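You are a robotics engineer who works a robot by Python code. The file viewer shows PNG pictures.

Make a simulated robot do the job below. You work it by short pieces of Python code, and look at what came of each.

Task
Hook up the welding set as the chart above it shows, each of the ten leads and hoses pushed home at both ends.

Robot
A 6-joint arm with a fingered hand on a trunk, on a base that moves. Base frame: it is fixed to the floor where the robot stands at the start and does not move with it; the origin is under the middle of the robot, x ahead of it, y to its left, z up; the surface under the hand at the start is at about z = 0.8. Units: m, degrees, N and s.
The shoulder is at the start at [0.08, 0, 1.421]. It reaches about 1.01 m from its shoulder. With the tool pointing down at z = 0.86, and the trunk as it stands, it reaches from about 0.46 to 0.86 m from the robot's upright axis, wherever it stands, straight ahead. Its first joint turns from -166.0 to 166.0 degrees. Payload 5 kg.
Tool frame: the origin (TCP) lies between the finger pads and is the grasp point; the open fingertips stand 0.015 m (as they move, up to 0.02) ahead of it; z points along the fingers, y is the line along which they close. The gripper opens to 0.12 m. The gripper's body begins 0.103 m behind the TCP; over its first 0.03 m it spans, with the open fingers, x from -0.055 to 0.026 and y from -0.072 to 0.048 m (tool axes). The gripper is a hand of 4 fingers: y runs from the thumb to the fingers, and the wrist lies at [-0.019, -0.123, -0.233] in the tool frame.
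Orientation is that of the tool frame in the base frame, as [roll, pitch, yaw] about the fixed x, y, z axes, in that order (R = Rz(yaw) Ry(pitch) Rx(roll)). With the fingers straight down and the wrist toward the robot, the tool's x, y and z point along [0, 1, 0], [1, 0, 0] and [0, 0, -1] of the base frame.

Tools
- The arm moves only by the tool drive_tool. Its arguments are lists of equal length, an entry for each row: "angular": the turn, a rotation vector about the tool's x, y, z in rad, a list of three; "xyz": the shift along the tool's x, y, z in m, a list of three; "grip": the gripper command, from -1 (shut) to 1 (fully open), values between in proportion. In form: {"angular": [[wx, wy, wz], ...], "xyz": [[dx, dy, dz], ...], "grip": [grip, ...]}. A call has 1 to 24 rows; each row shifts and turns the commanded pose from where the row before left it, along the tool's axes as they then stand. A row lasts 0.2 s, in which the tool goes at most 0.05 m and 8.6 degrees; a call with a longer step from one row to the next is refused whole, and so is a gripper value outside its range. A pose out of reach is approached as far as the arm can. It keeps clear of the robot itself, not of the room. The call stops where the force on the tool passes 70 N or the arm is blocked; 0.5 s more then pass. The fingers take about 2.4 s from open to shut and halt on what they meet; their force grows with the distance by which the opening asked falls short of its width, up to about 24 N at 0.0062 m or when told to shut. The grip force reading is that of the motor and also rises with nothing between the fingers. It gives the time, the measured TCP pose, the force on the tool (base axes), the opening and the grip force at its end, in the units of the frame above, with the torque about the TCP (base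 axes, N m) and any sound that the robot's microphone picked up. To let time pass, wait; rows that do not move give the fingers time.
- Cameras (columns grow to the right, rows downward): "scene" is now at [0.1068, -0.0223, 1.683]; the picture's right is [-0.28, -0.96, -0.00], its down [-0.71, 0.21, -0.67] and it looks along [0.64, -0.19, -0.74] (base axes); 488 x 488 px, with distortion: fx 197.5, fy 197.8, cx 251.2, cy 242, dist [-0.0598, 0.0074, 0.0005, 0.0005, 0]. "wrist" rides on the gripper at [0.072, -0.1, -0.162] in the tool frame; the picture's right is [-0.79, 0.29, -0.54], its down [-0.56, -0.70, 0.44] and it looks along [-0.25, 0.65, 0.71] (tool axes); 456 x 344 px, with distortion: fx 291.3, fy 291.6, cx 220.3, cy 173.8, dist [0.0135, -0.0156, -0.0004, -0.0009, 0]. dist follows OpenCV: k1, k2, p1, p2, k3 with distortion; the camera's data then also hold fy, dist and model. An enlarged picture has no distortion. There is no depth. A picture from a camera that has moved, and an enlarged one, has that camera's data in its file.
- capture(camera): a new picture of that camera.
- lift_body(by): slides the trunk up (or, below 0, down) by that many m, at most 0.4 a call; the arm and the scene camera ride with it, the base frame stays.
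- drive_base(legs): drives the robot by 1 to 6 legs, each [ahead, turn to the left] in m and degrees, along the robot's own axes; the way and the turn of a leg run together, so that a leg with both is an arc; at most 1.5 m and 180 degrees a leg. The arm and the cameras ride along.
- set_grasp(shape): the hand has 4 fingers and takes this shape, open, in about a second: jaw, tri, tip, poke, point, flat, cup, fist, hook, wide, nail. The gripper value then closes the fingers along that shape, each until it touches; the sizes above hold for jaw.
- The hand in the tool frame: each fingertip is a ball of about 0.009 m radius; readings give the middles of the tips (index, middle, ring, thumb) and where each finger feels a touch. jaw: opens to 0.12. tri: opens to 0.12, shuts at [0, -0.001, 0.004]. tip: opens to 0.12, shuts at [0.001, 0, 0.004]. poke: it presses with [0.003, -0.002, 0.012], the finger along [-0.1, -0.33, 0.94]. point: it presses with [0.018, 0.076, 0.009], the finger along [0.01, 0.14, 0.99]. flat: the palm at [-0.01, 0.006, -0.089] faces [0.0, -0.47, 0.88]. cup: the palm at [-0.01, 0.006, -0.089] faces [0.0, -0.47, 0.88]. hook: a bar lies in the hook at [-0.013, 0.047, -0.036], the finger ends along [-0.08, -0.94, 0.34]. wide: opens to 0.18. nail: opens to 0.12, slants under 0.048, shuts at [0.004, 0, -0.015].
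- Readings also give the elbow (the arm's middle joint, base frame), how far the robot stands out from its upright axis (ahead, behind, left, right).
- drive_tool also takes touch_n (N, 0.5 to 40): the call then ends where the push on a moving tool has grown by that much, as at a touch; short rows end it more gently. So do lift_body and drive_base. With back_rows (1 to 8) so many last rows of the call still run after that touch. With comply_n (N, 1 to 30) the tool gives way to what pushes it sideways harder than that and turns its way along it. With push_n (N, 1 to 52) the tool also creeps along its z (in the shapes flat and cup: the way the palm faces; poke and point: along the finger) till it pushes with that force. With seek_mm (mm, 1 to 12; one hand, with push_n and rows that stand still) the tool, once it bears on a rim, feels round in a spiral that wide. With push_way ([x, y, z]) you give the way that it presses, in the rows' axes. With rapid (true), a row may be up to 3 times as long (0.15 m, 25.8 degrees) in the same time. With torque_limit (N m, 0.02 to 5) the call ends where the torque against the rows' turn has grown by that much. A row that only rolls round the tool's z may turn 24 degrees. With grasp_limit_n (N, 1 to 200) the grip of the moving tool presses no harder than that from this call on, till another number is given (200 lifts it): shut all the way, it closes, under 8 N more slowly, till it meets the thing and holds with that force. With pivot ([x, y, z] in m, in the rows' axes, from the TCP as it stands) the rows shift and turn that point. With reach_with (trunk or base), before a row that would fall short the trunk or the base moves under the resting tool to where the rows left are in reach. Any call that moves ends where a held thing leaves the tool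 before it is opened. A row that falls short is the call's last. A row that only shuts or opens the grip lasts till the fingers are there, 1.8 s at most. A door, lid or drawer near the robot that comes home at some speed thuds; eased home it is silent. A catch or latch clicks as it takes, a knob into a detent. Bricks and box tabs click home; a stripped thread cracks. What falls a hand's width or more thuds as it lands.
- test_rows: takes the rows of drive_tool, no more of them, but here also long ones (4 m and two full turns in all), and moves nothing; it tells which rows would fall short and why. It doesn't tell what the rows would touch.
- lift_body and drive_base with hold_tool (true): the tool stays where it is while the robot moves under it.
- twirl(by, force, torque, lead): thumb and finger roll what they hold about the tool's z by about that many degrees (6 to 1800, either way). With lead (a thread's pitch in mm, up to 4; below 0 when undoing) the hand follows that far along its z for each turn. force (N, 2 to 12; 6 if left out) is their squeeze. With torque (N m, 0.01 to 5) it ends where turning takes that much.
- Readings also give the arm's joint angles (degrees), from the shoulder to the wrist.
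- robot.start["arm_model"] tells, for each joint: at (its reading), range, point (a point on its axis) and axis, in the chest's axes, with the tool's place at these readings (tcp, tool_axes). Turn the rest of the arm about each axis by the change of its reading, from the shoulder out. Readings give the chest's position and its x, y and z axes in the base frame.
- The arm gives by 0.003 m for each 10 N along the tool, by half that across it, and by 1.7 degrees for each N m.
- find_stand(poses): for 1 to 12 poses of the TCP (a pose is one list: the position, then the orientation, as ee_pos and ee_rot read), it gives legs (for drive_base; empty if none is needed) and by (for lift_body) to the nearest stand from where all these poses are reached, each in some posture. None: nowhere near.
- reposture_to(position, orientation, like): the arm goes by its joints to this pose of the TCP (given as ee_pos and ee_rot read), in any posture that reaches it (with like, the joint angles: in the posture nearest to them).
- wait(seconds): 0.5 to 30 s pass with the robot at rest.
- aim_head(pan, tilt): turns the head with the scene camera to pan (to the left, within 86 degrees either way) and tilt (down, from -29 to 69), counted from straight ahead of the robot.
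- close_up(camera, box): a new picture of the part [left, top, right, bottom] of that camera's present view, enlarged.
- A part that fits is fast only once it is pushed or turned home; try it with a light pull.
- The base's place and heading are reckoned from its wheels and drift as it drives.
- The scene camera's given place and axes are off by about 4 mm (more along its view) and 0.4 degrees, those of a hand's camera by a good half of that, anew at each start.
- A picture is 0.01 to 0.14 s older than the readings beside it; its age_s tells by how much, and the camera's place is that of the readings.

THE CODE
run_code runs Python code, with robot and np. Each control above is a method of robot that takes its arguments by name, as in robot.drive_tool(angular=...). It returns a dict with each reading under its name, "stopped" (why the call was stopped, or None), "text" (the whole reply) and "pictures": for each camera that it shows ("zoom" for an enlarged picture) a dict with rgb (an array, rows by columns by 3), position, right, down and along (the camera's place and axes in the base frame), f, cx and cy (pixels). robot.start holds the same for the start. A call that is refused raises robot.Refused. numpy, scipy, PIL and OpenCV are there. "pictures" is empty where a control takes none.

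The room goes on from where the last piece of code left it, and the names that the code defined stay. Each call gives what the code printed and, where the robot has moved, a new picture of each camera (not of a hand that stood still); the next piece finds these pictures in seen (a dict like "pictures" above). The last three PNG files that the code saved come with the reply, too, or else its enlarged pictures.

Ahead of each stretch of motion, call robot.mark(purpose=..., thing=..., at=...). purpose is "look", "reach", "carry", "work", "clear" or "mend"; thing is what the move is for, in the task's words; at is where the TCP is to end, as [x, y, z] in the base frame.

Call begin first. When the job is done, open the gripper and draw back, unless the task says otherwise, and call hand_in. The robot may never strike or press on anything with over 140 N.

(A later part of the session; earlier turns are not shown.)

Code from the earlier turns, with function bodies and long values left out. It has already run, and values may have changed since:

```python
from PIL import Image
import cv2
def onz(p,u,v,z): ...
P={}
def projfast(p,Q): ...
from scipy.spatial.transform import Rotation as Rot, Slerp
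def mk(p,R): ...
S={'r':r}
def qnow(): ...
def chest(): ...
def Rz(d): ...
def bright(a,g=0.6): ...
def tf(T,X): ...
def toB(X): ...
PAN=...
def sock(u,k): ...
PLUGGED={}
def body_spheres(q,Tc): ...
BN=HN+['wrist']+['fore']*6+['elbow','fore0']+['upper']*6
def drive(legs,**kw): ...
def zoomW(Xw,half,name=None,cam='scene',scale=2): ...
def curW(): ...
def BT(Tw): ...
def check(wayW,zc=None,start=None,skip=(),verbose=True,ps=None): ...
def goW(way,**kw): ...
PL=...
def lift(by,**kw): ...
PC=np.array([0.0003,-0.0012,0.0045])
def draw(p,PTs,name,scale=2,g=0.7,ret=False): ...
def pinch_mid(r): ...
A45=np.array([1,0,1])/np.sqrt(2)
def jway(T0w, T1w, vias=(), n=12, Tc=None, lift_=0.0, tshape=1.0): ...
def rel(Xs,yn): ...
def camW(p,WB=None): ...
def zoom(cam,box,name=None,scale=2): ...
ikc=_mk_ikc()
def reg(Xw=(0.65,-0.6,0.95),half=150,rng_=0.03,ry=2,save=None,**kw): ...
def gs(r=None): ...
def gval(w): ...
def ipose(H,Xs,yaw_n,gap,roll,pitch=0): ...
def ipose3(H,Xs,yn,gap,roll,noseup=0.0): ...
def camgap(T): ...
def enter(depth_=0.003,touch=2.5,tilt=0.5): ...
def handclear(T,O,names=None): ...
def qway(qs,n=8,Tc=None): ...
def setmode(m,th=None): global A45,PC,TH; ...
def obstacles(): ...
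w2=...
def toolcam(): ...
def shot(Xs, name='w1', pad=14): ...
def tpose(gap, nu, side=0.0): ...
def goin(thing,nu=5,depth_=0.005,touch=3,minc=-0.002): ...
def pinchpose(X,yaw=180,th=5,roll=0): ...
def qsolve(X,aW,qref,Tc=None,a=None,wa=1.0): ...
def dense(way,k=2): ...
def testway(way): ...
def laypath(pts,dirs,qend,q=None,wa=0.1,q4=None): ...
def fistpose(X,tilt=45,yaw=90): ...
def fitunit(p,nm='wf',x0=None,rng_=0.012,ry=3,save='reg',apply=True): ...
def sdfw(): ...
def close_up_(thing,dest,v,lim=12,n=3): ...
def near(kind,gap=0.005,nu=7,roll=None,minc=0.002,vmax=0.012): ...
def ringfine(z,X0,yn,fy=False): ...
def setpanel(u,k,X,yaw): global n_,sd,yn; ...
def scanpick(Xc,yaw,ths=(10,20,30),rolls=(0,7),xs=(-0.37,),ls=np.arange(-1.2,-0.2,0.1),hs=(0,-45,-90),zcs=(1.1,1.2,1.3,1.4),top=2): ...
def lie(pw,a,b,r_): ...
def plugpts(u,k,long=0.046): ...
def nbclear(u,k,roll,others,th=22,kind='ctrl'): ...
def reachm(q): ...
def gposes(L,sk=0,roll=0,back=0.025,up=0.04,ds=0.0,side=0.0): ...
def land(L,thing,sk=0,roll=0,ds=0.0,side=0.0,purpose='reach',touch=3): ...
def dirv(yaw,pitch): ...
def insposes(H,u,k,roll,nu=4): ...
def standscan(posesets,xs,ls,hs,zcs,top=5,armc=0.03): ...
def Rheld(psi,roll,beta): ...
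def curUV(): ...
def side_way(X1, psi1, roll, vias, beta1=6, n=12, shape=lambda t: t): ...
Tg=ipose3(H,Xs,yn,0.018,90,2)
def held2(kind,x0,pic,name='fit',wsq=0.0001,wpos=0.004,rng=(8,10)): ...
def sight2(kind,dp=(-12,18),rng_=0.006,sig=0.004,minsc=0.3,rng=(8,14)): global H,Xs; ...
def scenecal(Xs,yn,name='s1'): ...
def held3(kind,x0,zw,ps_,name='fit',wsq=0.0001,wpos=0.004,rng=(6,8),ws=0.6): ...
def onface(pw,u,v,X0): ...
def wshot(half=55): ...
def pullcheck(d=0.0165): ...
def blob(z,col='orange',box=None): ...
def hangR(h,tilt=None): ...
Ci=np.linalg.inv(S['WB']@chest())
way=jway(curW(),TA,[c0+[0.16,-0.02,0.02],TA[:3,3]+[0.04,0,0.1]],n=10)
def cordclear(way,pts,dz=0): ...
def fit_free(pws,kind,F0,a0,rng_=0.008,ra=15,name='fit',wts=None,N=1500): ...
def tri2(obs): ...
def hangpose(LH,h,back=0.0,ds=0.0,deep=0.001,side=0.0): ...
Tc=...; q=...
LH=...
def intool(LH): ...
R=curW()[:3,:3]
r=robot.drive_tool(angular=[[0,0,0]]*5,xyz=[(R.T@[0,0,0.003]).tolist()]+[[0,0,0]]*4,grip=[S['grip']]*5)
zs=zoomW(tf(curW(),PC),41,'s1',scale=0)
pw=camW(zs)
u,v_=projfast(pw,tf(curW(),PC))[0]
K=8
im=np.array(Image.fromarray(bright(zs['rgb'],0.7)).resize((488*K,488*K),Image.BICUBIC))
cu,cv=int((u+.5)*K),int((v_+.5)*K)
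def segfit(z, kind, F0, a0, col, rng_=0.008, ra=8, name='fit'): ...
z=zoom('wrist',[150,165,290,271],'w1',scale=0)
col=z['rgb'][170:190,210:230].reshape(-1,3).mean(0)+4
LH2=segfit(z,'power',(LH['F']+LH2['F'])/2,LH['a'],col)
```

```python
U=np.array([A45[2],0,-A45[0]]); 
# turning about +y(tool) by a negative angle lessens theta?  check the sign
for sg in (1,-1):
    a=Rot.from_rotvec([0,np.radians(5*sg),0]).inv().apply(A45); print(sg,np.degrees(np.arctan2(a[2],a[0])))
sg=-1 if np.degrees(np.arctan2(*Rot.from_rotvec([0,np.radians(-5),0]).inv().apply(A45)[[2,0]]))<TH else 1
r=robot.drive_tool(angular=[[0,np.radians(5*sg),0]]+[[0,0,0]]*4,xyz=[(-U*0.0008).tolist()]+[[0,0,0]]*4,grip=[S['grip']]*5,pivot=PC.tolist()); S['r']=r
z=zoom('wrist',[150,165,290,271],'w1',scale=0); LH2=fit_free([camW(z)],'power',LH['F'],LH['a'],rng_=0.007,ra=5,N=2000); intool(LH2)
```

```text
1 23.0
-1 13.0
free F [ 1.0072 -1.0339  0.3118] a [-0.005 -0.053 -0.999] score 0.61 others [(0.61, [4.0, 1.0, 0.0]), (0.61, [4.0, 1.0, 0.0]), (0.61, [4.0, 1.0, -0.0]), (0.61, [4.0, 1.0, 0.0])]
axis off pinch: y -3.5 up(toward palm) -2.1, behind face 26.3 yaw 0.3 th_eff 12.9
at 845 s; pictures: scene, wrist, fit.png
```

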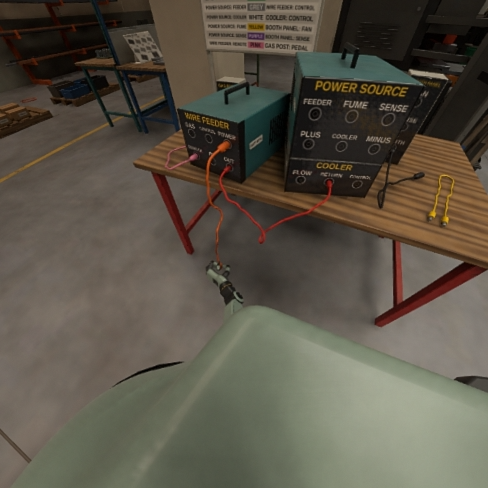

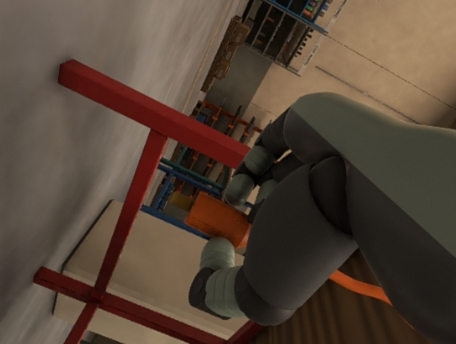

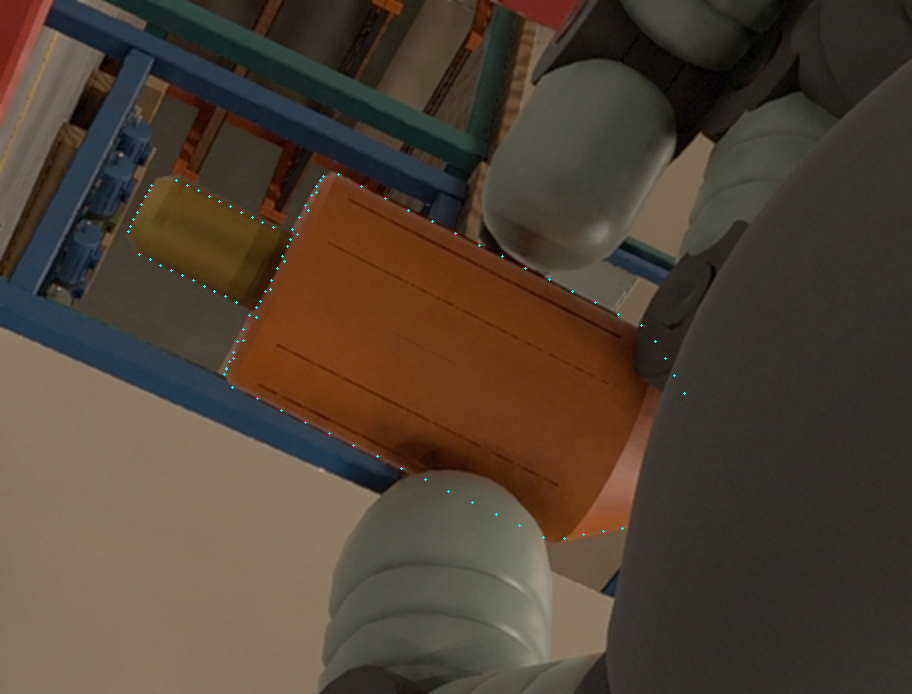

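```python
S['grip']=-1; r=robot.drive_tool(angular=[[0,0,0]]*2,xyz=[[0,0,0]]*2,grip=[-1]*2,grasp_limit_n=14); S['r']=r; gs()
z=zoom('wrist',[150,160,290,266],'w1',scale=0); H=held2('power',np.array([0,0,26.5,0,5.]),z,wpos=0.001,rng=(5,8))
```

```text
grip 846.7 0.0207 14.3 [0.0044, 0.0194, -0.0156] [0.0032, -0.0196, -0.0173] ([0.0043, 0.0134, -0.0139], [0.0021, -0.0131, -0.0151])
held2 [ 0.6 -1.5 26.9 -2.3  5.8] score 0.69 tip [ 0.0438 -0.0009 -0.0042] next [(0.69, -2, 6), (0.69, -2, 6), (0.69, -2, 6), (0.69, -2, 6), (0.69, -2, 6)]
at 847 s; pictures: scene, wrist, fit.png
```

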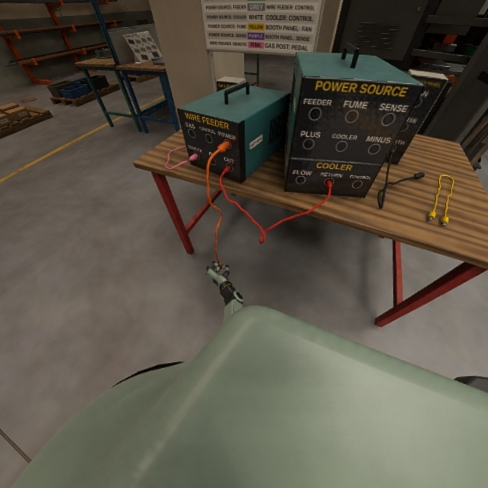

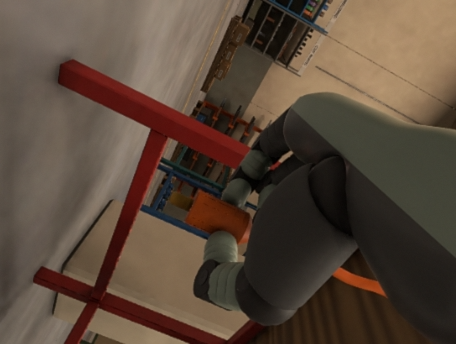

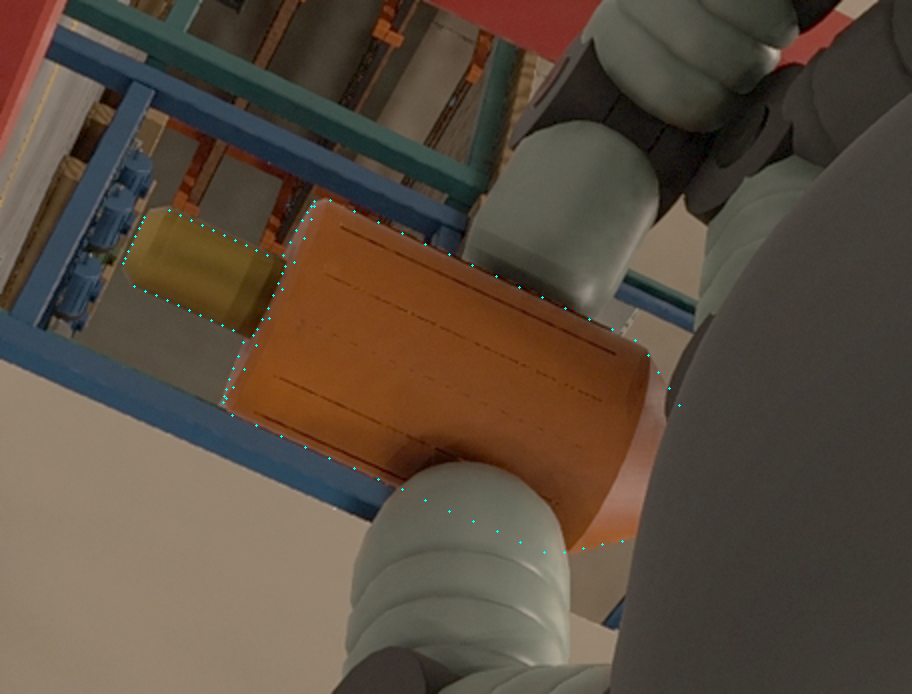

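```python
def atpinch(X,R): return mk(np.array(X,float)-R@PC,R)
Xs=sock('ps','PLUS'); yn=PAN['ps']['yaw']; n_=Rz(yn)[:,0]; sd=Rz(yn)[:,1]
T1=atpinch((1.06,-1.035,0.385),Rheld(110,90,-55)); T2=atpinch((1.12,-1.03,0.50),Rheld(135,90,-10))
way=jway(curW(),T2,[T1[:3,3]],n=8); check(way); Ci=np.linalg.inv(S['WB']@chest()); print([ikc(Ci@T).round(0).astype(int).tolist() for T in way]); testway(way)
print([(np.degrees(np.arcsin((T[:3,:3]@np.array([A45[2],0,-A45[0]]))[2]))).round(0) for T in way])
Tc=S['WB']@chest(); Tc[2,3]+=0.40; T2u=T2.copy(); T2u[2,3]+=0.40
Tg=ipose3(H,Xs,yn,0.018,90,8); w2=jway(T2u,Tg,[(1.10,-0.98,1.03),(0.98,-0.72,1.02)],n=10,Tc=Tc); check(w2,zc=Tc[2,3],start=T2u); print([ikc(np.linalg.inv(Tc)@T).round(0).astype(int).tolist() for T in w2])
print([(np.degrees(np.arcsin((T[:3,:3]@np.array([A45[2],0,-A45[0]]))[2]))).round(0) for T in w2])
```

```text
unreachable at [ 1.0007 -1.0375  0.3445]
Traceback (most recent call last):
  File "code334", line 4, in <module>
    way=jway(curW(),T2,[T1[:3,3]],n=8); check(way); Ci=np.linalg.inv(S['WB']@chest()); print([ikc(Ci@T).round(0).astype(int).tolist() for T in way]); testway(way)
                                                                                              ^^^^^^^^^^^^^^^
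AttributeError: 'NoneType' object has no attribute 'round'
at 847 s; pictures: none, as the robot has not moved
```

```python
Ci=np.linalg.inv(S['WB']@chest()); print(qnow().round(0))
def desc(way,Tc=None):
    Ci=np.linalg.inv(S['WB']@chest() if Tc is None else Tc)
    for T in way:
        q=ikc(Ci@T); a=T[:3,:3]@H['a']; U=np.cross([0,1,0],H['a']); U=-T[:3,:3]@U/np.linalg.norm(U)
        print('  pinch',tf(T,PC).round(2),'nose yaw %.0f up %.0f'%(np.degrees(np.arctan2(a[1],a[0])),np.degrees(np.arcsin(a[2]))),'U up %.0f'%np.degrees(np.arcsin(-U[2] if False else U[2])),None if q is None else q.round(0).astype(int).tolist())
for X,psi,b in (((1.06,-1.035,0.385),110,-55),((1.12,-1.03,0.50),135,-10),((1.1,-1.05,0.55),150,-5),((1.1,-1.05,0.58),160,0)):
    print(X,psi,b,ikc(Ci@atpinch(X,Rheld(psi,90,b))))
T2=atpinch((1.11,-1.04,0.55),Rheld(150,90,-5)); q2=ikc(Ci@T2); way=qway([q2],n=8); desc(way); testway(way)
```

```text
[ 62.  17.  34. 138. -38. 131.]
(1.06, -1.035, 0.385) 110 -55 [  51.472     1.5526   76.4547   28.4785  -18.3588 -143.3125]
(1.12, -1.03, 0.5) 135 -10 [  43.325    -6.4472  106.2682   -4.3279  -48.6996 -159.0514]
(1.1, -1.05, 0.55) 150 -5 [ 50.4567  -2.3722 109.864   13.024  -57.3338 173.2076]
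(1.1, -1.05, 0.58) 160 0 [ 54.7408  -1.1962 112.8846  21.4644 -63.5597 157.4317]
  pinch [ 1.03 -1.07  0.38] nose yaw 168 up -80 U up 7 [60, 14, 44, 123, -41, 136]
  pinch [ 1.06 -1.1   0.41] nose yaw 167 up -71 U up 12 [59, 12, 54, 107, -43, 141]
  pinch [ 1.09 -1.12  0.43] nose yaw 165 up -61 U up 14 [57, 9, 63, 91, -45, 147]
  pinch [ 1.11 -1.12  0.44] nose yaw 164 up -51 U up 12 [56, 6, 73, 76, -48, 152]
  pinch [ 1.13 -1.12  0.46] nose yaw 162 up -40 U up 9 [55, 4, 83, 60, -50, 157]
  pinch [ 1.13 -1.1   0.48] nose yaw 159 up -29 U up 5 [53, 1, 93, 44, -53, 162]
  pinch [ 1.12 -1.08  0.51] nose yaw 155 up -17 U up 2 [52, -2, 102, 29, -55, 168]
  pinch [ 1.11 -1.04  0.55] nose yaw 150 up -5 U up -0 [51, -4, 112, 13, -57, 173]
every row is in reach
at 847 s; pictures: scene, wrist
```

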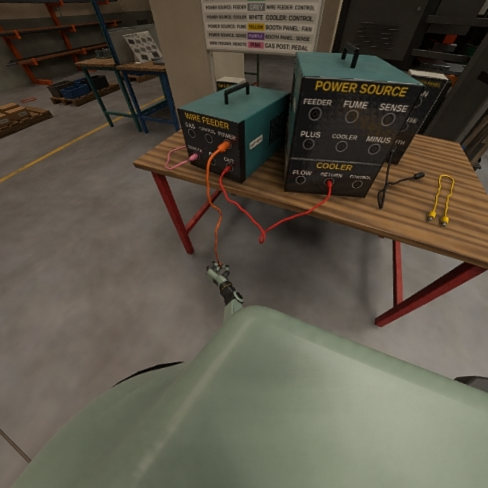

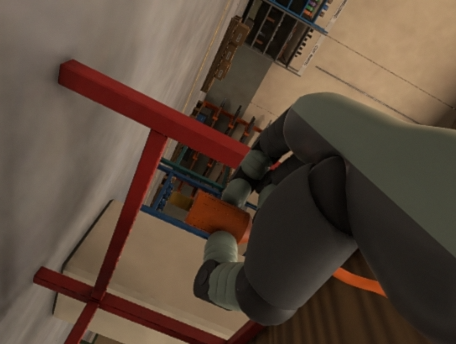

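```python
p=robot.capture(camera='scene')['pictures']['scene']; zr=zoomW((1.06,-0.83,0.7),41); pw=camW(zr)
a=zr['rgb'].astype(float); m=(a[...,0]>2.2*a[...,1])&(a[...,0]>80)&(a[...,1]<1.6*a[...,2]+8); vv,uu=np.nonzero(m); i=vv.argmax(); print([onz(pw,uu[i],vv[i],z).round(3) for z in (0.62,0.66,0.7)],[onz(camW(P['s2']),0,0,0)][:0])
T2=atpinch((1.15,-0.99,0.56),Rheld(163,90,-3)); q2=ikc(Ci@T2); print(q2.round(0))
way=qway([[82,16,50,108,-42,128],[86,8,85,55,-50,150],q2],n=10); desc(way); testway(way)
X,Rr=body_spheres(q2,S['WB']@chest()); print({BN[i]:X[i].round(2).tolist() for i in (0,1,2,8,11,12,14)})
```

```text
[array([ 0.98, -0.81,  0.62]), array([ 1.008, -0.801,  0.66 ]), array([ 1.037, -0.791,  0.7  ])] []
[ 62. -11. 120.  31. -66. 148.]
  pinch [ 0.97 -1.    0.37] nose yaw 157 up -80 U up 7 [67, 16, 40, 128, -39, 131]
  pinch [ 0.95 -0.98  0.4 ] nose yaw 154 up -71 U up 13 [72, 15, 46, 118, -41, 132]
  pinch [ 0.94 -0.96  0.43] nose yaw 152 up -62 U up 18 [75, 14, 53, 106, -43, 134]
  pinch [ 0.93 -0.95  0.46] nose yaw 150 up -52 U up 20 [77, 12, 61, 94, -45, 136]
  pinch [ 0.94 -0.94  0.48] nose yaw 150 up -43 U up 20 [78, 10, 70, 82, -48, 139]
  pinch [ 0.96 -0.95  0.49] nose yaw 150 up -34 U up 18 [78, 7, 79, 70, -50, 142]
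  pinch [ 0.99 -0.95  0.51] nose yaw 151 up -25 U up 15 [76, 3, 89, 59, -54, 145]
  pinch [ 1.03 -0.96  0.53] nose yaw 153 up -17 U up 10 [73, -1, 99, 48, -58, 147]
  pinch [ 1.08 -0.98  0.54] nose yaw 157 up -10 U up 5 [68, -6, 109, 39, -62, 148]
  pinch [ 1.15 -0.99  0.56] nose yaw 163 up -3 U up -0 [62, -11, 120, 31, -66, 148]
every row is in reach
{'idx': [1.16, -0.99, 0.52], 'idxPIP': [1.17, -0.96, 0.5], 'idxMCP': [1.18, -0.93, 0.53], 'palm': [1.21, -0.93, 0.55], 'flange': [1.24, -0.86, 0.64], 'cam': [1.15, -0.82, 0.66], 'wrist': [1.27, -0.81, 0.69]}
at 847 s; pictures: scene, wrist, 998_zoom.png
```

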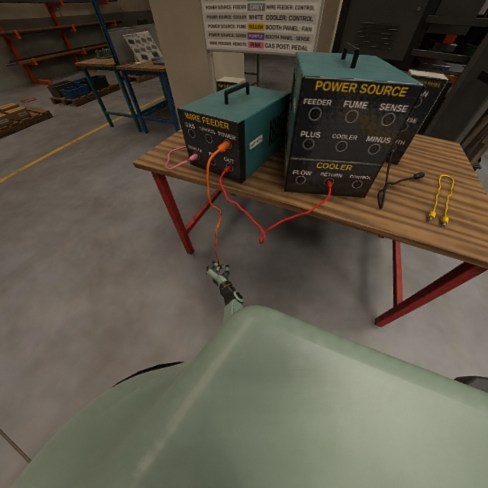

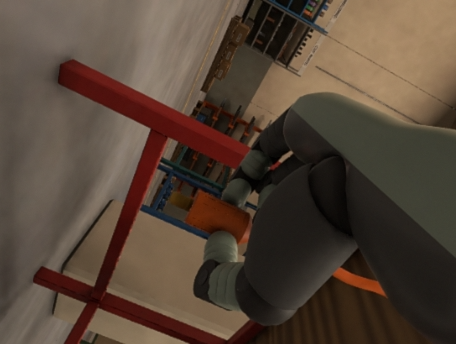

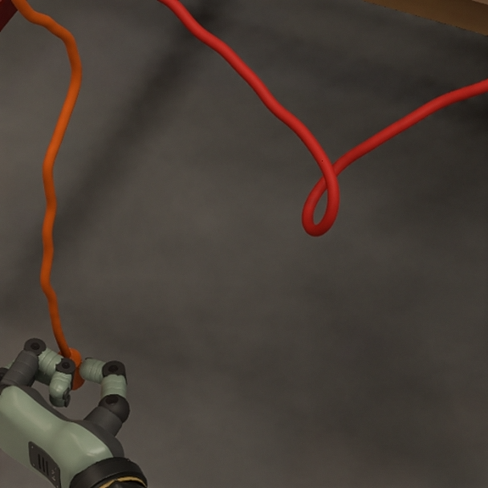

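```python
red=np.array([[0.93,-1.0,0.85],[0.98,-0.96,0.79],[1.01,-0.88,0.73],[1.03,-0.82,0.70],[1.01,-0.80,0.66],[1.04,-0.79,0.70],[1.0,-0.72,0.76],[0.94,-0.62,0.82]])
T2=atpinch((1.15,-0.99,0.52),Rheld(165,90,-3)); q2=ikc(Ci@T2); print(q2.round(0))
way=qway([[82,12,48,108,-42,128],[84,2,78,60,-45,146],q2],n=10); desc(way); ok=testway(way); print(cordclear(way,red))
if ok and cordclear(way,red)>0.02:
    robot.mark(purpose='carry',thing='orange lead to POWER SOURCE PLUS',at=toB(Xs).tolist())
    r=goW(way,vmax=0.025,wmax=6,quiet=True); gs(); z=zoom('wrist',[150,160,290,266],'w1',scale=0); H=held2('power',H['x'],z,rng=(8,20)); zoomW((1.05,-1.0,0.6),70,'s1')
```

```text
[ 63. -11. 113.  35. -62. 141.]
  pinch [ 0.99 -1.    0.35] nose yaw 147 up -82 U up 6 [67, 15, 39, 129, -39, 130]
  pinch [ 0.98 -0.97  0.37] nose yaw 144 up -73 U up 10 [72, 13, 44, 118, -40, 131]
  pinch [ 0.97 -0.95  0.38] nose yaw 143 up -65 U up 13 [75, 11, 51, 107, -42, 133]
  pinch [ 0.98 -0.94  0.39] nose yaw 143 up -56 U up 15 [77, 9, 58, 96, -43, 135]
  pinch [ 0.99 -0.93  0.41] nose yaw 144 up -47 U up 15 [78, 6, 66, 85, -45, 137]
  pinch [ 1.01 -0.94  0.42] nose yaw 145 up -38 U up 14 [77, 3, 74, 73, -47, 139]
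  pinch [ 1.03 -0.94  0.44] nose yaw 148 up -29 U up 12 [76, 0, 83, 63, -50, 141]
  pinch [ 1.06 -0.96  0.46] nose yaw 152 up -20 U up 8 [73, -4, 93, 52, -54, 142]
  pinch [ 1.1  -0.97  0.49] nose yaw 158 up -11 U up 4 [69, -7, 103, 43, -58, 142]
  pinch [ 1.15 -0.99  0.52] nose yaw 165 up -3 U up -0 [63, -11, 113, 35, -62, 141]
every row is in reach
0.116
  grip 851.3 0.0202 13.7 [0.0046, 0.0187, -0.0149] [0.0035, -0.0199, -0.0169] ([0.0048, 0.0128, -0.0139], [0.0037, -0.0132, -0.014])
held2 [ 0.8 -0.4 26.5  2.9  9.7] score 0.84 tip [ 0.0452  0.0027 -0.0075] next [(0.84, 3, 10), (0.84, 3, 10), (0.84, 3, 10), (0.84, 3, 10), (0.84, 3, 10)]
at 851 s; pictures: scene, wrist, fit.png, s1.png
```

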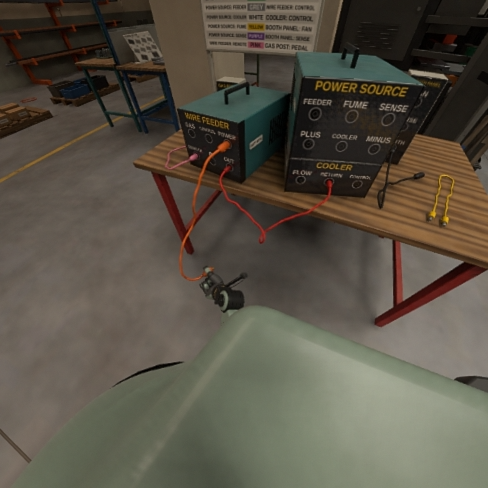

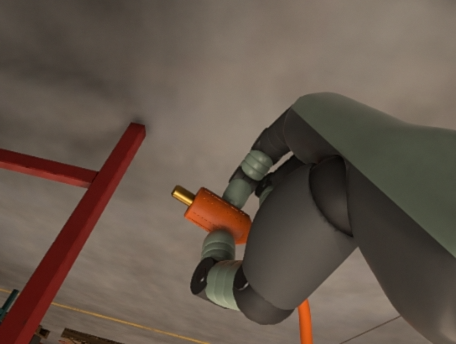

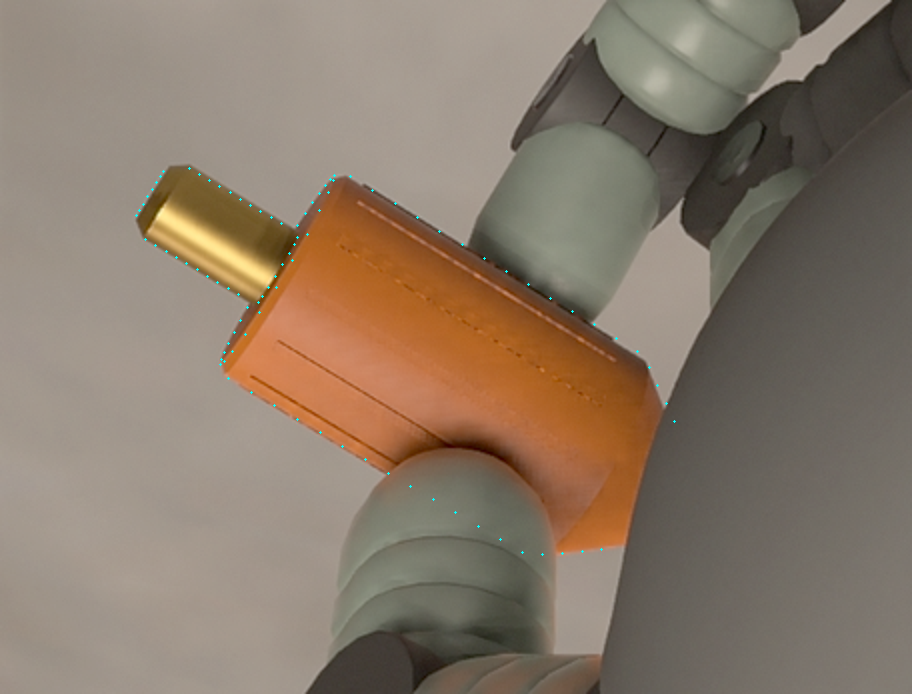

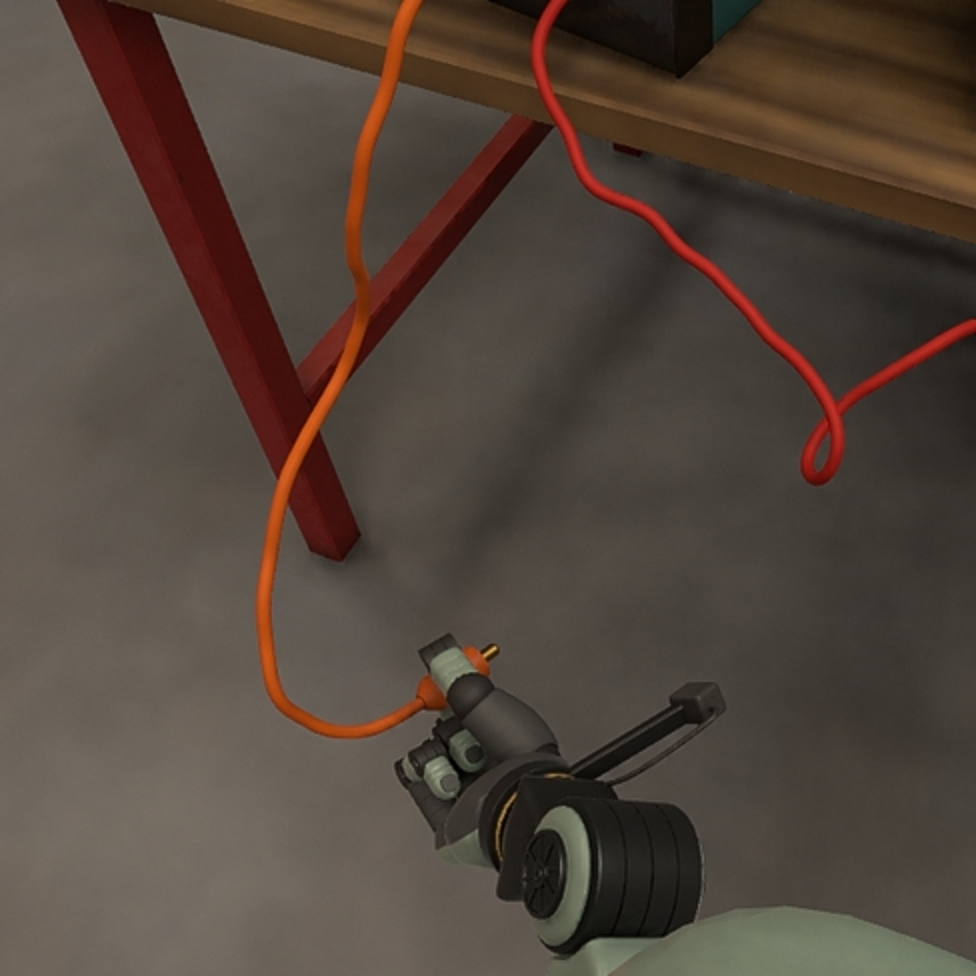

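```python
lift(0.40); gs(); z=zoom('wrist',[150,160,290,266],'w1',scale=0); H=held2('power',H['x'],z,rng=(8,20),name=None)
for roll in (90,100,110):
    print(roll,[None if (q:=ikc(np.linalg.inv(S['WB']@chest())@ipose3(H,Xs,yn,g,roll,nu))) is None else q.round(0).astype(int).tolist() for g,nu in ((0.04,18),(0.005,15),(-0.015,10))])
S['roll']=102; Tg=ipose3(H,Xs,yn,0.03,102,18); way=jway(curW(),Tg,[(1.10,-0.97,1.03),(0.98,-0.72,1.02)],n=10); ck=check(way); desc(way); testway(way); print(camgap(Tg),cordclear(way,red))
```

```text
stopped: None | time_s: 856.7 | ee_pos: [1.2339, -0.62, 0.9214] | chest position: [1.7698, -0.444, 1.4239]
  grip 856.7 0.0197 14.1 [0.0052, 0.0179, -0.0142] [0.0026, -0.0203, -0.0157] ([0.0051, 0.0118, -0.0141], [0.0034, -0.0133, -0.0144])
held2 [ 0.4 -0.7 26.3 -1.7 13.5] score 0.84 tip [ 0.0454 -0.0016 -0.0103] next [(0.84, -2, 14), (0.84, -2, 14), (0.84, -2, 13), (0.73, 8, 0), (0.73, 8, 0)]
90 [[106, 34, 65, 53, -104, 91], [104, 42, 50, 52, -101, 85], [104, 54, 26, 50, -97, 73]]
100 [[108, 36, 55, 61, -104, 89], [106, 46, 35, 59, -100, 80], None]
110 [[109, 39, 43, 68, -104, 86], None, None]
joint margin 7 [ 104.   22.   86.   58. -108.  112.] clear 0.042 ('ps', 'cam') max step 10 end q [ 107.   38.   50.   62. -103.   88.]
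  pinch [ 1.13 -0.97  0.95] nose yaw 159 up -4 U up -3 [68, -8, 117, 36, -73, 141]
  pinch [ 1.11 -0.95  0.97] nose yaw 161 up -5 U up -4 [74, -4, 118, 39, -83, 139]
  pinch [ 1.09 -0.91  0.99] nose yaw 163 up -6 U up -4 [81, 0, 117, 43, -92, 135]
  pinch [ 1.06 -0.87  1.  ] nose yaw 165 up -7 U up -4 [88, 5, 113, 48, -98, 131]
  pinch [ 1.04 -0.84  1.01] nose yaw 167 up -8 U up -3 [94, 10, 107, 52, -104, 126]
  pinch [ 1.01 -0.8   1.01] nose yaw 170 up -8 U up -1 [100, 15, 99, 55, -107, 120]
  pinch [ 0.98 -0.76  1.01] nose yaw 172 up -8 U up 1 [103, 20, 89, 57, -108, 113]
  pinch [ 0.95 -0.74  1.01] nose yaw 175 up -7 U up 4 [106, 26, 78, 59, -108, 106]
  pinch [ 0.92 -0.72  1.  ] nose yaw 177 up -6 U up 7 [107, 32, 65, 61, -106, 97]
  pinch [ 0.9  -0.72  0.99] nose yaw 179 up -4 U up 11 [107, 38, 50, 62, -103, 88]
every row is in reach
(np.float64(0.06032981227732337), np.float64(1.060308542646101)) 0.111
at 857 s; pictures: scene, wrist, 1008_zoom.png
```

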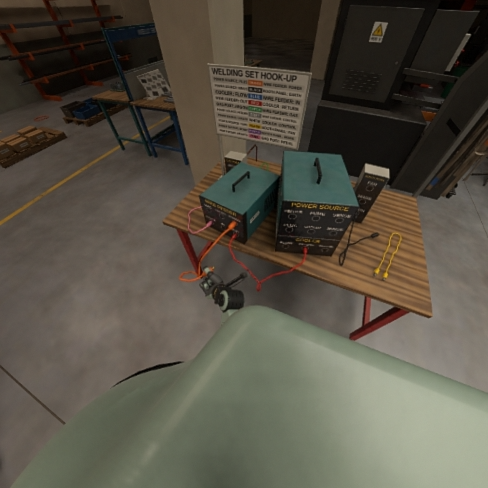

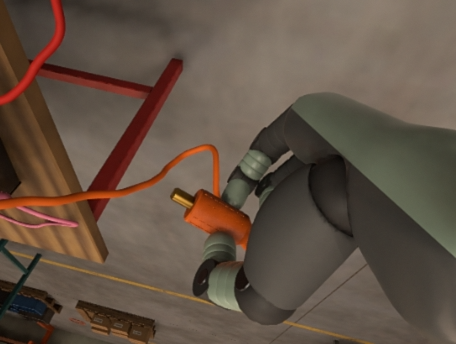

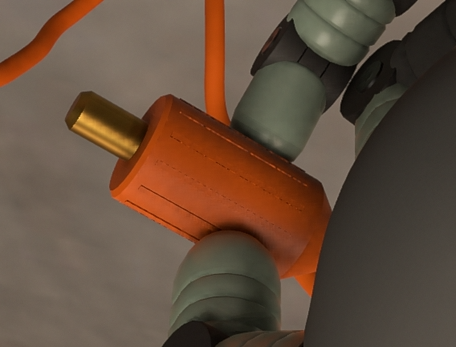

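```python
T=atpinch((1.12,-0.99,1.0),Rheld(160,132,15)); way=jway(curW(),T,n=5); ck=check(way); desc(way[-1:])
if testway(way):
    r=goW(way,vmax=0.03,wmax=7,quiet=True); drive([[-0.22,0]]); gs(); reg((0.7,-0.8,0.95),half=110,rng_=0.015,ry=1.5)
    z=zoom('wrist',[150,160,290,266],'w1',scale=0); H=held2('power',H['x']-[0,0,0,0,10],z,rng=(10,20),name='fit'); zoomW((1.0,-0.85,0.85),70,'s1')
```

```text
joint margin 23 [ 64. -11. 112.  38. -63. 138.] clear 0.173 ('plug wf POWER', 'idxPIP') max step 8 end q [ 72.  -8.  92. 101. -52.  67.]
  pinch [ 1.12 -0.99  1.  ] nose yaw 160 up 15 U up 40 [72, -8, 92, 101, -52, 67]
every row is in reach
stopped: None | time_s: 861.1 | ee_pos: [1.3238, -0.4137, 1.0096] | force: [-1.2, 0.3, 0.5] | robot x, y, heading: [1.877, -0.2562, -119.8]
  W [  1.5261  -0.3747 -90.3193]
  grip 861.1 0.0197 13.9 [0.0033, 0.018, -0.015] [0.0029, -0.0201, -0.0164] ([0.0037, 0.0117, -0.0141], [0.0033, -0.0126, -0.0145])
register [ 0.0009 -0.0007 -0.1243] score 0.714
  at [  1.5272  -0.3756 -90.4436]
held2 [ 0.3 -1.5 26.9  0.6 11.9] score 0.78 tip [ 0.045   0.0003 -0.0083] next [(0.78, 1, 12), (0.77, 0, 11), (0.74, 7, 2), (0.74, 7, 2), (0.74, 7, 2)]
at 862 s; pictures: scene, wrist, fit.png, s1.png
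```

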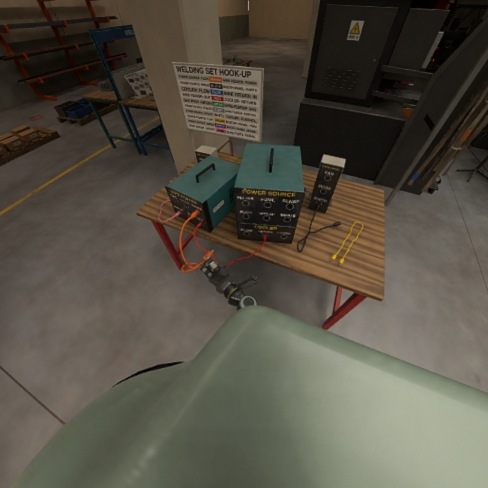

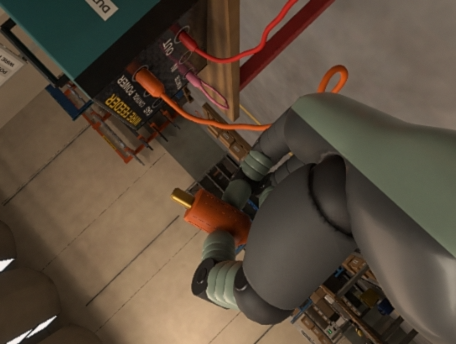

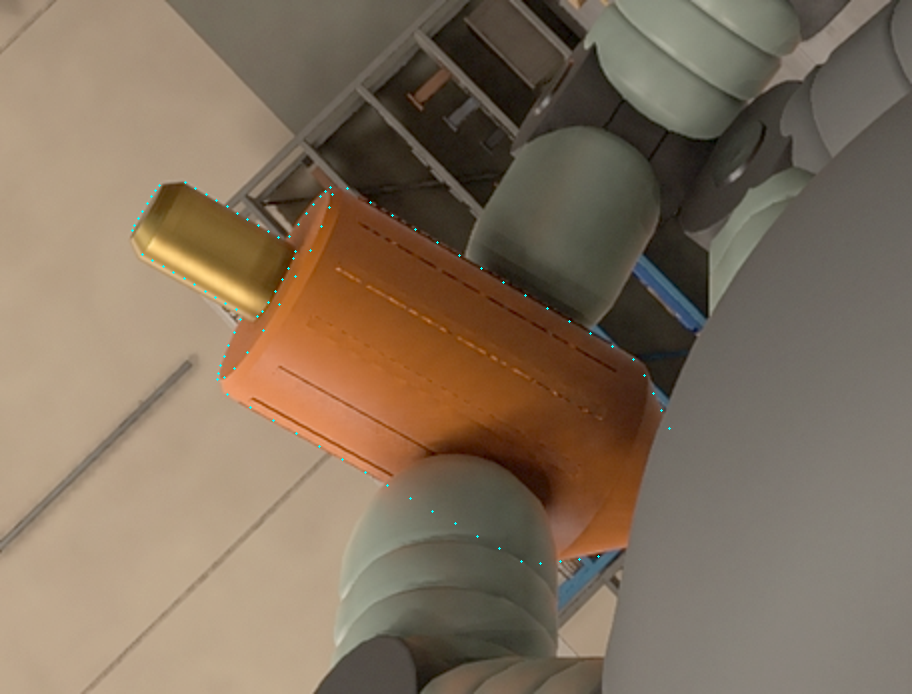

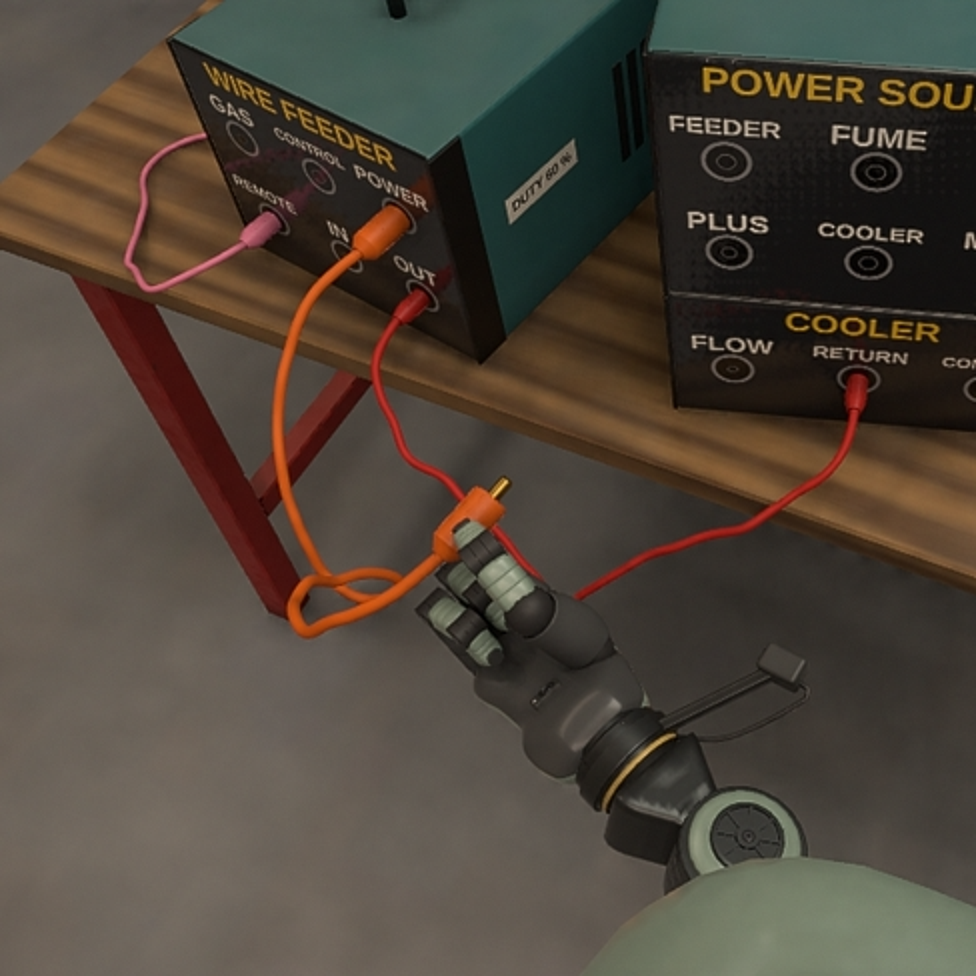

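```python
Xs=sock('ps','PLUS'); S['roll']=100
for roll in (90,100):
    print(roll,[None if (q:=ikc(np.linalg.inv(S['WB']@chest())@ipose3(H,Xs,yn,g,roll,nu))) is None else q.round(0).astype(int).tolist() for g,nu in ((0.015,16),(0.005,14),(-0.015,12))])
Tg=ipose3(H,Xs,yn,0.015,98,16); S['roll']=98; way=jway(curW(),Tg,[(0.98,-0.72,1.02)],n=8); ck=check(way); print(camgap(Tg),cordclear(way,red))
if testway(way) and ck[1]>0.01:
    r=goW(way,vmax=0.028,wmax=6,quiet=True); gs(); sight2('power',rng_=0.008,rng=(10,14)); print('  off model',(Rz(-yn)@(Xs-sock('ps','PLUS'))*1000).round(1))
    ps_,sc=scenecal(Xs,yn); z=shot(Xs); H=held3('power',H['x'],z,ps_); rel(Xs,yn)
```

```text
90 [[85, 34, 64, 52, -86, 102], [85, 37, 58, 52, -86, 99], [85, 43, 48, 53, -85, 94]]
100 [[86, 35, 57, 62, -84, 98], [86, 38, 50, 63, -85, 94], [86, 45, 36, 63, -83, 87]]
joint margin 30 [ 86.  34.  58.  60. -85.  99.] clear 0.030 ('ps', 'cam') max step 4 end q [ 86.  34.  58.  60. -85.  99.]
(np.float64(0.049080097327918626), np.float64(1.0717810811173367)) 0.106
every row is in reach
  grip 864.4 0.0192 14.1 [0.0033, 0.018, -0.015] [0.0029, -0.0201, -0.0164] ([0.0042, 0.013, -0.0133], [0.0042, -0.0131, -0.0143])
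ring [ 0.8344 -0.7253  0.9887] shift (out,side,up) mm [ 7.5  0.1 -1.3] score 0.88
ringfine [ 0.8345 -0.7266  0.988 ] shift (out,side,up) [-0.3 -1.3 -0.7] yaw 16.6 n 118 rms 0.25
held2 [-0.1 -0.7 26.6 -0.1 16.2] score 0.80 tip [ 0.0458 -0.0002 -0.0118] next [(0.8, 0, 16), (0.8, 0, 16), (0.8, 0, 16), (0.68, 9, 2), (0.68, 9, 2)]
  th_eff 2
tip gap/side/up mm [10.1  4.8  2.1] axis side/up deg [19.9 -1.9]
  off model [ 7.2 -1.2 -2. ]
ring [ 0.8323 -0.726   0.9898] shift (out,side,up) mm [-2.   1.2  1.8] score 0.61
held3 [-0.6 -0.2 26.7  0.2 16. ] score 0.96 tip [ 0.0459 -0.0005 -0.0121] next [(0.96, 0, 16), (0.96, 0, 16), (0.96, 0, 16), (0.96, 0, 16)]
tip gap/side/up mm [10.4  5.6  2.3] axis side/up deg [19.6 -2.2]
at 865 s; pictures: scene, wrist, fit2.png, fit.png
```

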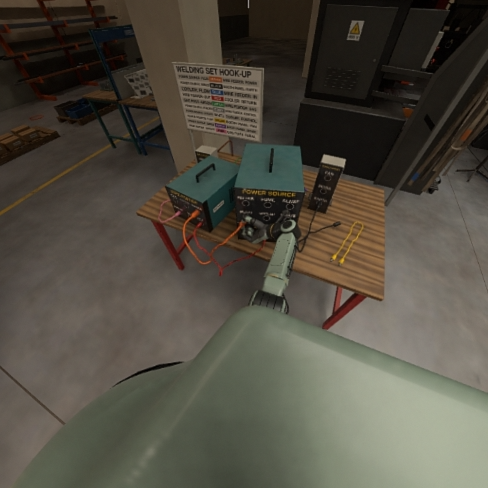

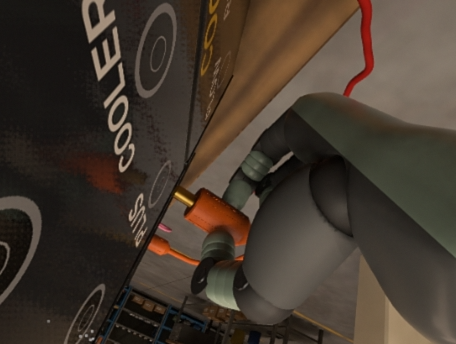

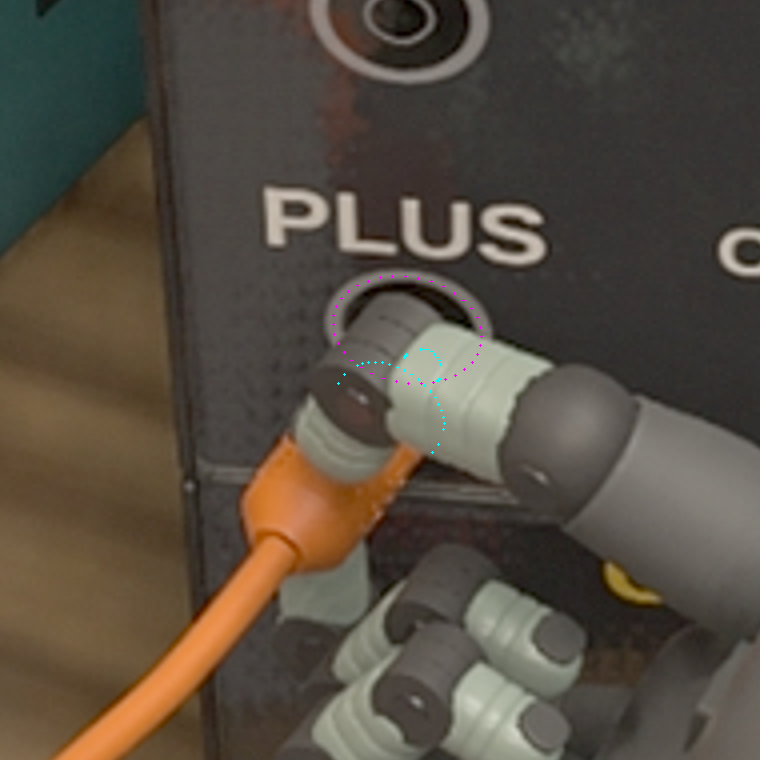

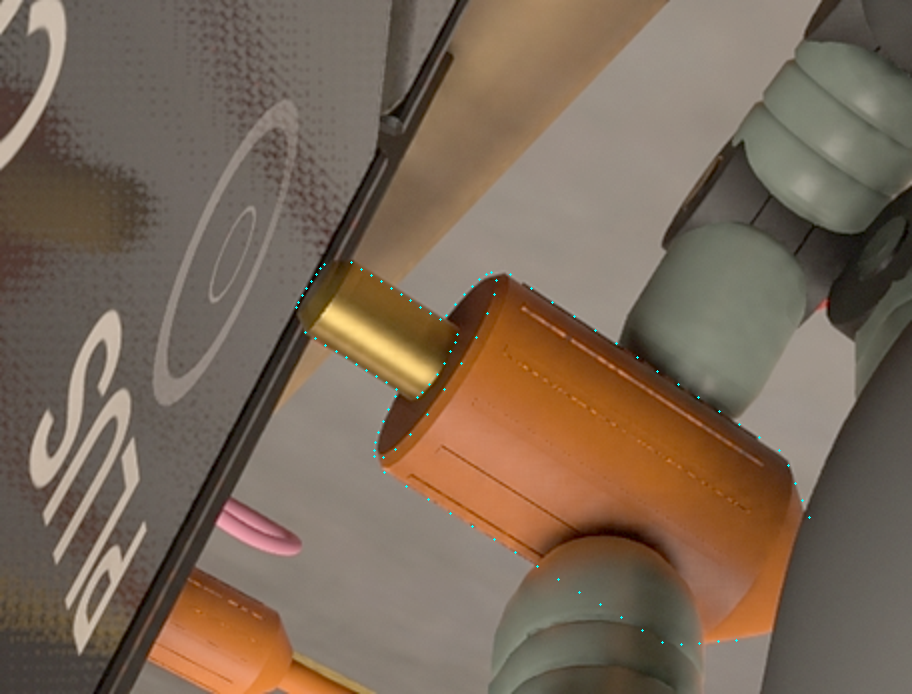

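```python
o_old=PAN['ps']['o'].copy(); kR=PLUGGED['ps RETURN']; setpanel('ps','PLUS',Xs,16.5); PLUGGED['ps RETURN']=kR; print(PAN['ps'],o_old)
def tipto(gap,side=0.0,up=0.0):
    Tw=curW(); T=Tw.copy(); T[:3,3]+=Xs+n_*gap+sd*side+[0,0,up]-tf(Tw,H['tip']); return T
robot.mark(purpose='work',thing='orange lead into POWER SOURCE PLUS',at=toB(ipose(H,Xs,yn,-0.015,98)[:3,3]).tolist())
T=tipto(0.004,-0.001); print(handclear(T,obstacles()),handclear(tipto(-0.004),obstacles()))
r=goW([T],vmax=0.008,quiet=True,nmin=2); gs(); sight2('power',rng_=0.003,sig=0.003,rng=(5,6))
```

```text
{'o': array([ 0.8059, -0.63  ,  0.8005]), 'yaw': 16.5} [ 0.7987 -0.6309  0.8005]
{'ps': 0.018} {'ps': 0.01}
  grip 865.4 0.0192 14.1 [0.0033, 0.018, -0.015] [0.0029, -0.0201, -0.0164] ([0.004, 0.0126, -0.0146], [0.0043, -0.0134, -0.014])
ring [ 0.8336 -0.7264  0.9894] shift (out,side,up) mm [-0.8  0.4  1.4] score 0.80
ringfine [ 0.8337 -0.7273  0.9891] shift (out,side,up) [-0.2 -0.8 -0.3] yaw 16.6 n 106 rms 0.29
held2 [ 0.3 -1.3 26.6  0.  15.9] score 0.79 tip [ 0.0457 -0.0001 -0.0115] next [(0.79, 0, 16), (0.79, 0, 16), (0.79, 0, 16), (0.79, 0, 16), (0.79, 0, 16)]
  th_eff 2
tip gap/side/up mm [ 3.2 -2.   0.5] axis side/up deg [19.7 -2. ]
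at 865 s; pictures: scene, wrist, fit.png
```

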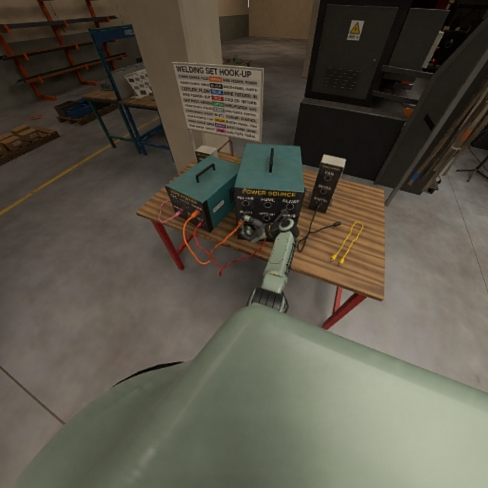

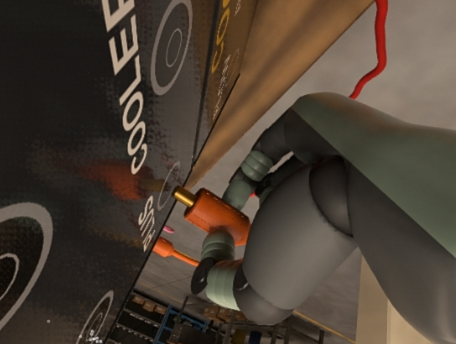

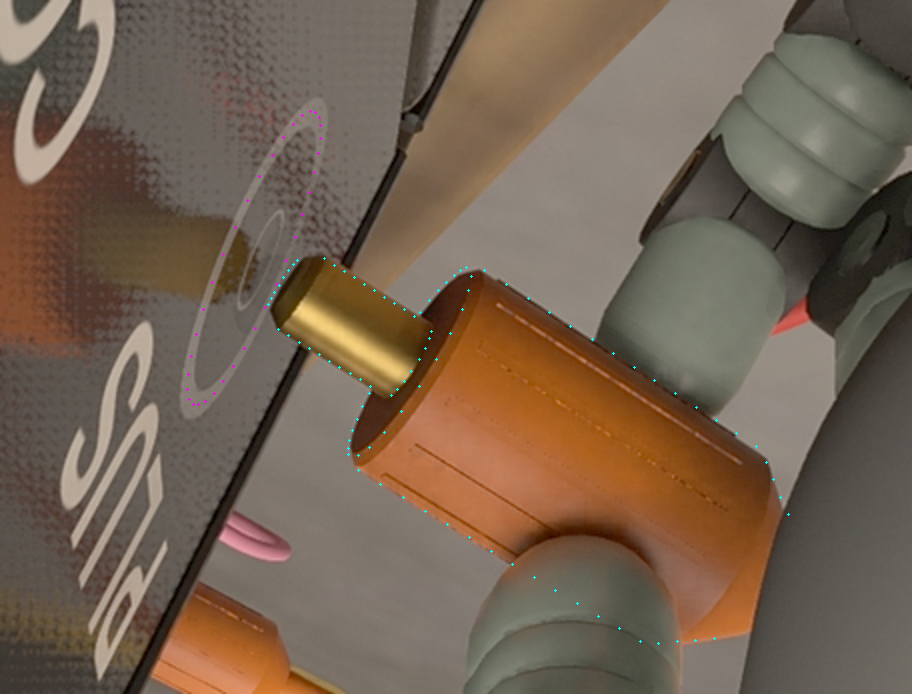

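```python
z=shot(Xs); Hf=held2('power',H['x'],z,name=None,wpos=0.0,wsq=0.0,rng=(3,3)); Tw=curW(); print('free tip',(Rz(-yn)@(tf(Tw,Hf['tip'])-Xs)*1000).round(1))
def mirrorview(H,half=38,name='w2'):
    z=zoomW(Xs+n_*0.002,half,'w2',cam='wrist',scale=0); pw=camW(z); Tw=curW(); F=tf(Tw,H['F']); a=Tw[:3,:3]@H['a']; g=PL[H['kind']]
    mir=lambda X:X-2*np.outer((X-Xs)@n_,n_); e1=np.cross(a,[0,0,1]); e1/=np.linalg.norm(e1); e2=np.cross(a,e1); an=np.radians(np.arange(0,360,20))
    C=np.vstack([F+a*(g['pin']-s)+(np.outer(np.cos(an),e1)+np.outer(np.sin(an),e2))*r_ for s,r_ in ((0,g['pr']-0.0012),(0.0015,g['pr']))])
    draw(pw,[C,mir(C)],name,g=0.5); return z
z=mirrorview(H)
```

```text
held2 [ 0.5 -1.6 26.6  0.1 15.8] score 0.80 tip [ 0.0456  0.0002 -0.0111] next [(0.8, 1, 16), (0.8, 1, 16), (0.79, 1, 15), (0.79, 1, 15), (0.79, 1, 15)]
free tip [ 3.1 -2.4  0.3]
at 865 s; pictures: w2.png
```

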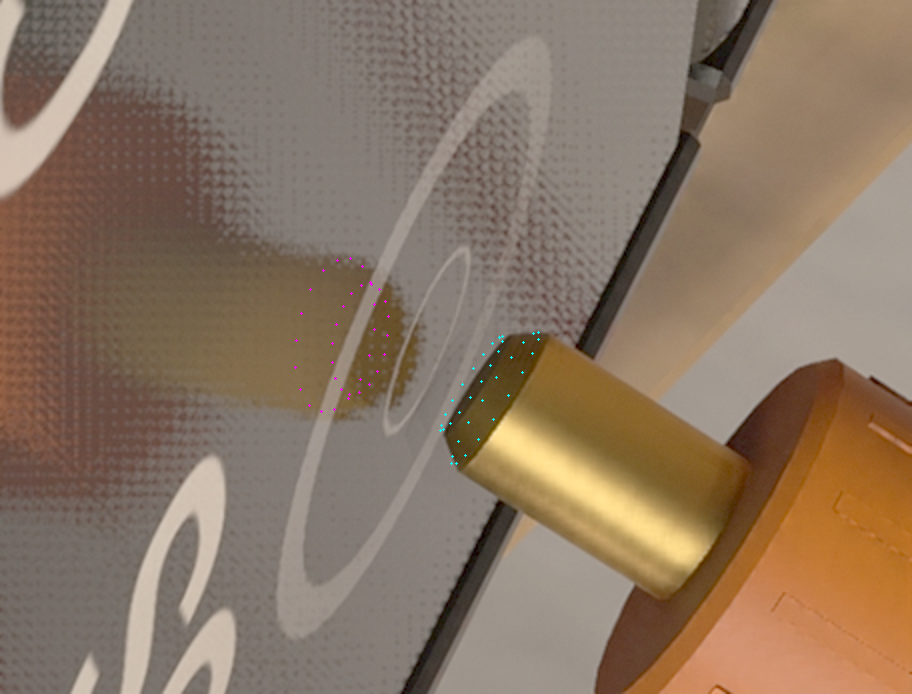

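```python
r=enter(0.004,3,tilt=0.6); rel(Xs,yn); gs(); z=mirrorview(H,45)
```

```text
enter: None 866.5
  F(out,side,up) [ 0.1  0.2 -1. ] M [ 0.042  0.05  -0.041] pinch [ 37.1 -11.    0.5] camgap 0.030 heard None
tip gap/side/up mm [-2.8  2.2 -0.9] axis side/up deg [19.6 -1.8]
  grip 866.5 0.0192 14.1 [0.0033, 0.018, -0.015] [0.0028, -0.0204, -0.0163] ([0.0043, 0.0124, -0.0135], [0.0032, -0.0129, -0.0144])
at 867 s; pictures: scene, wrist, w2.png
```

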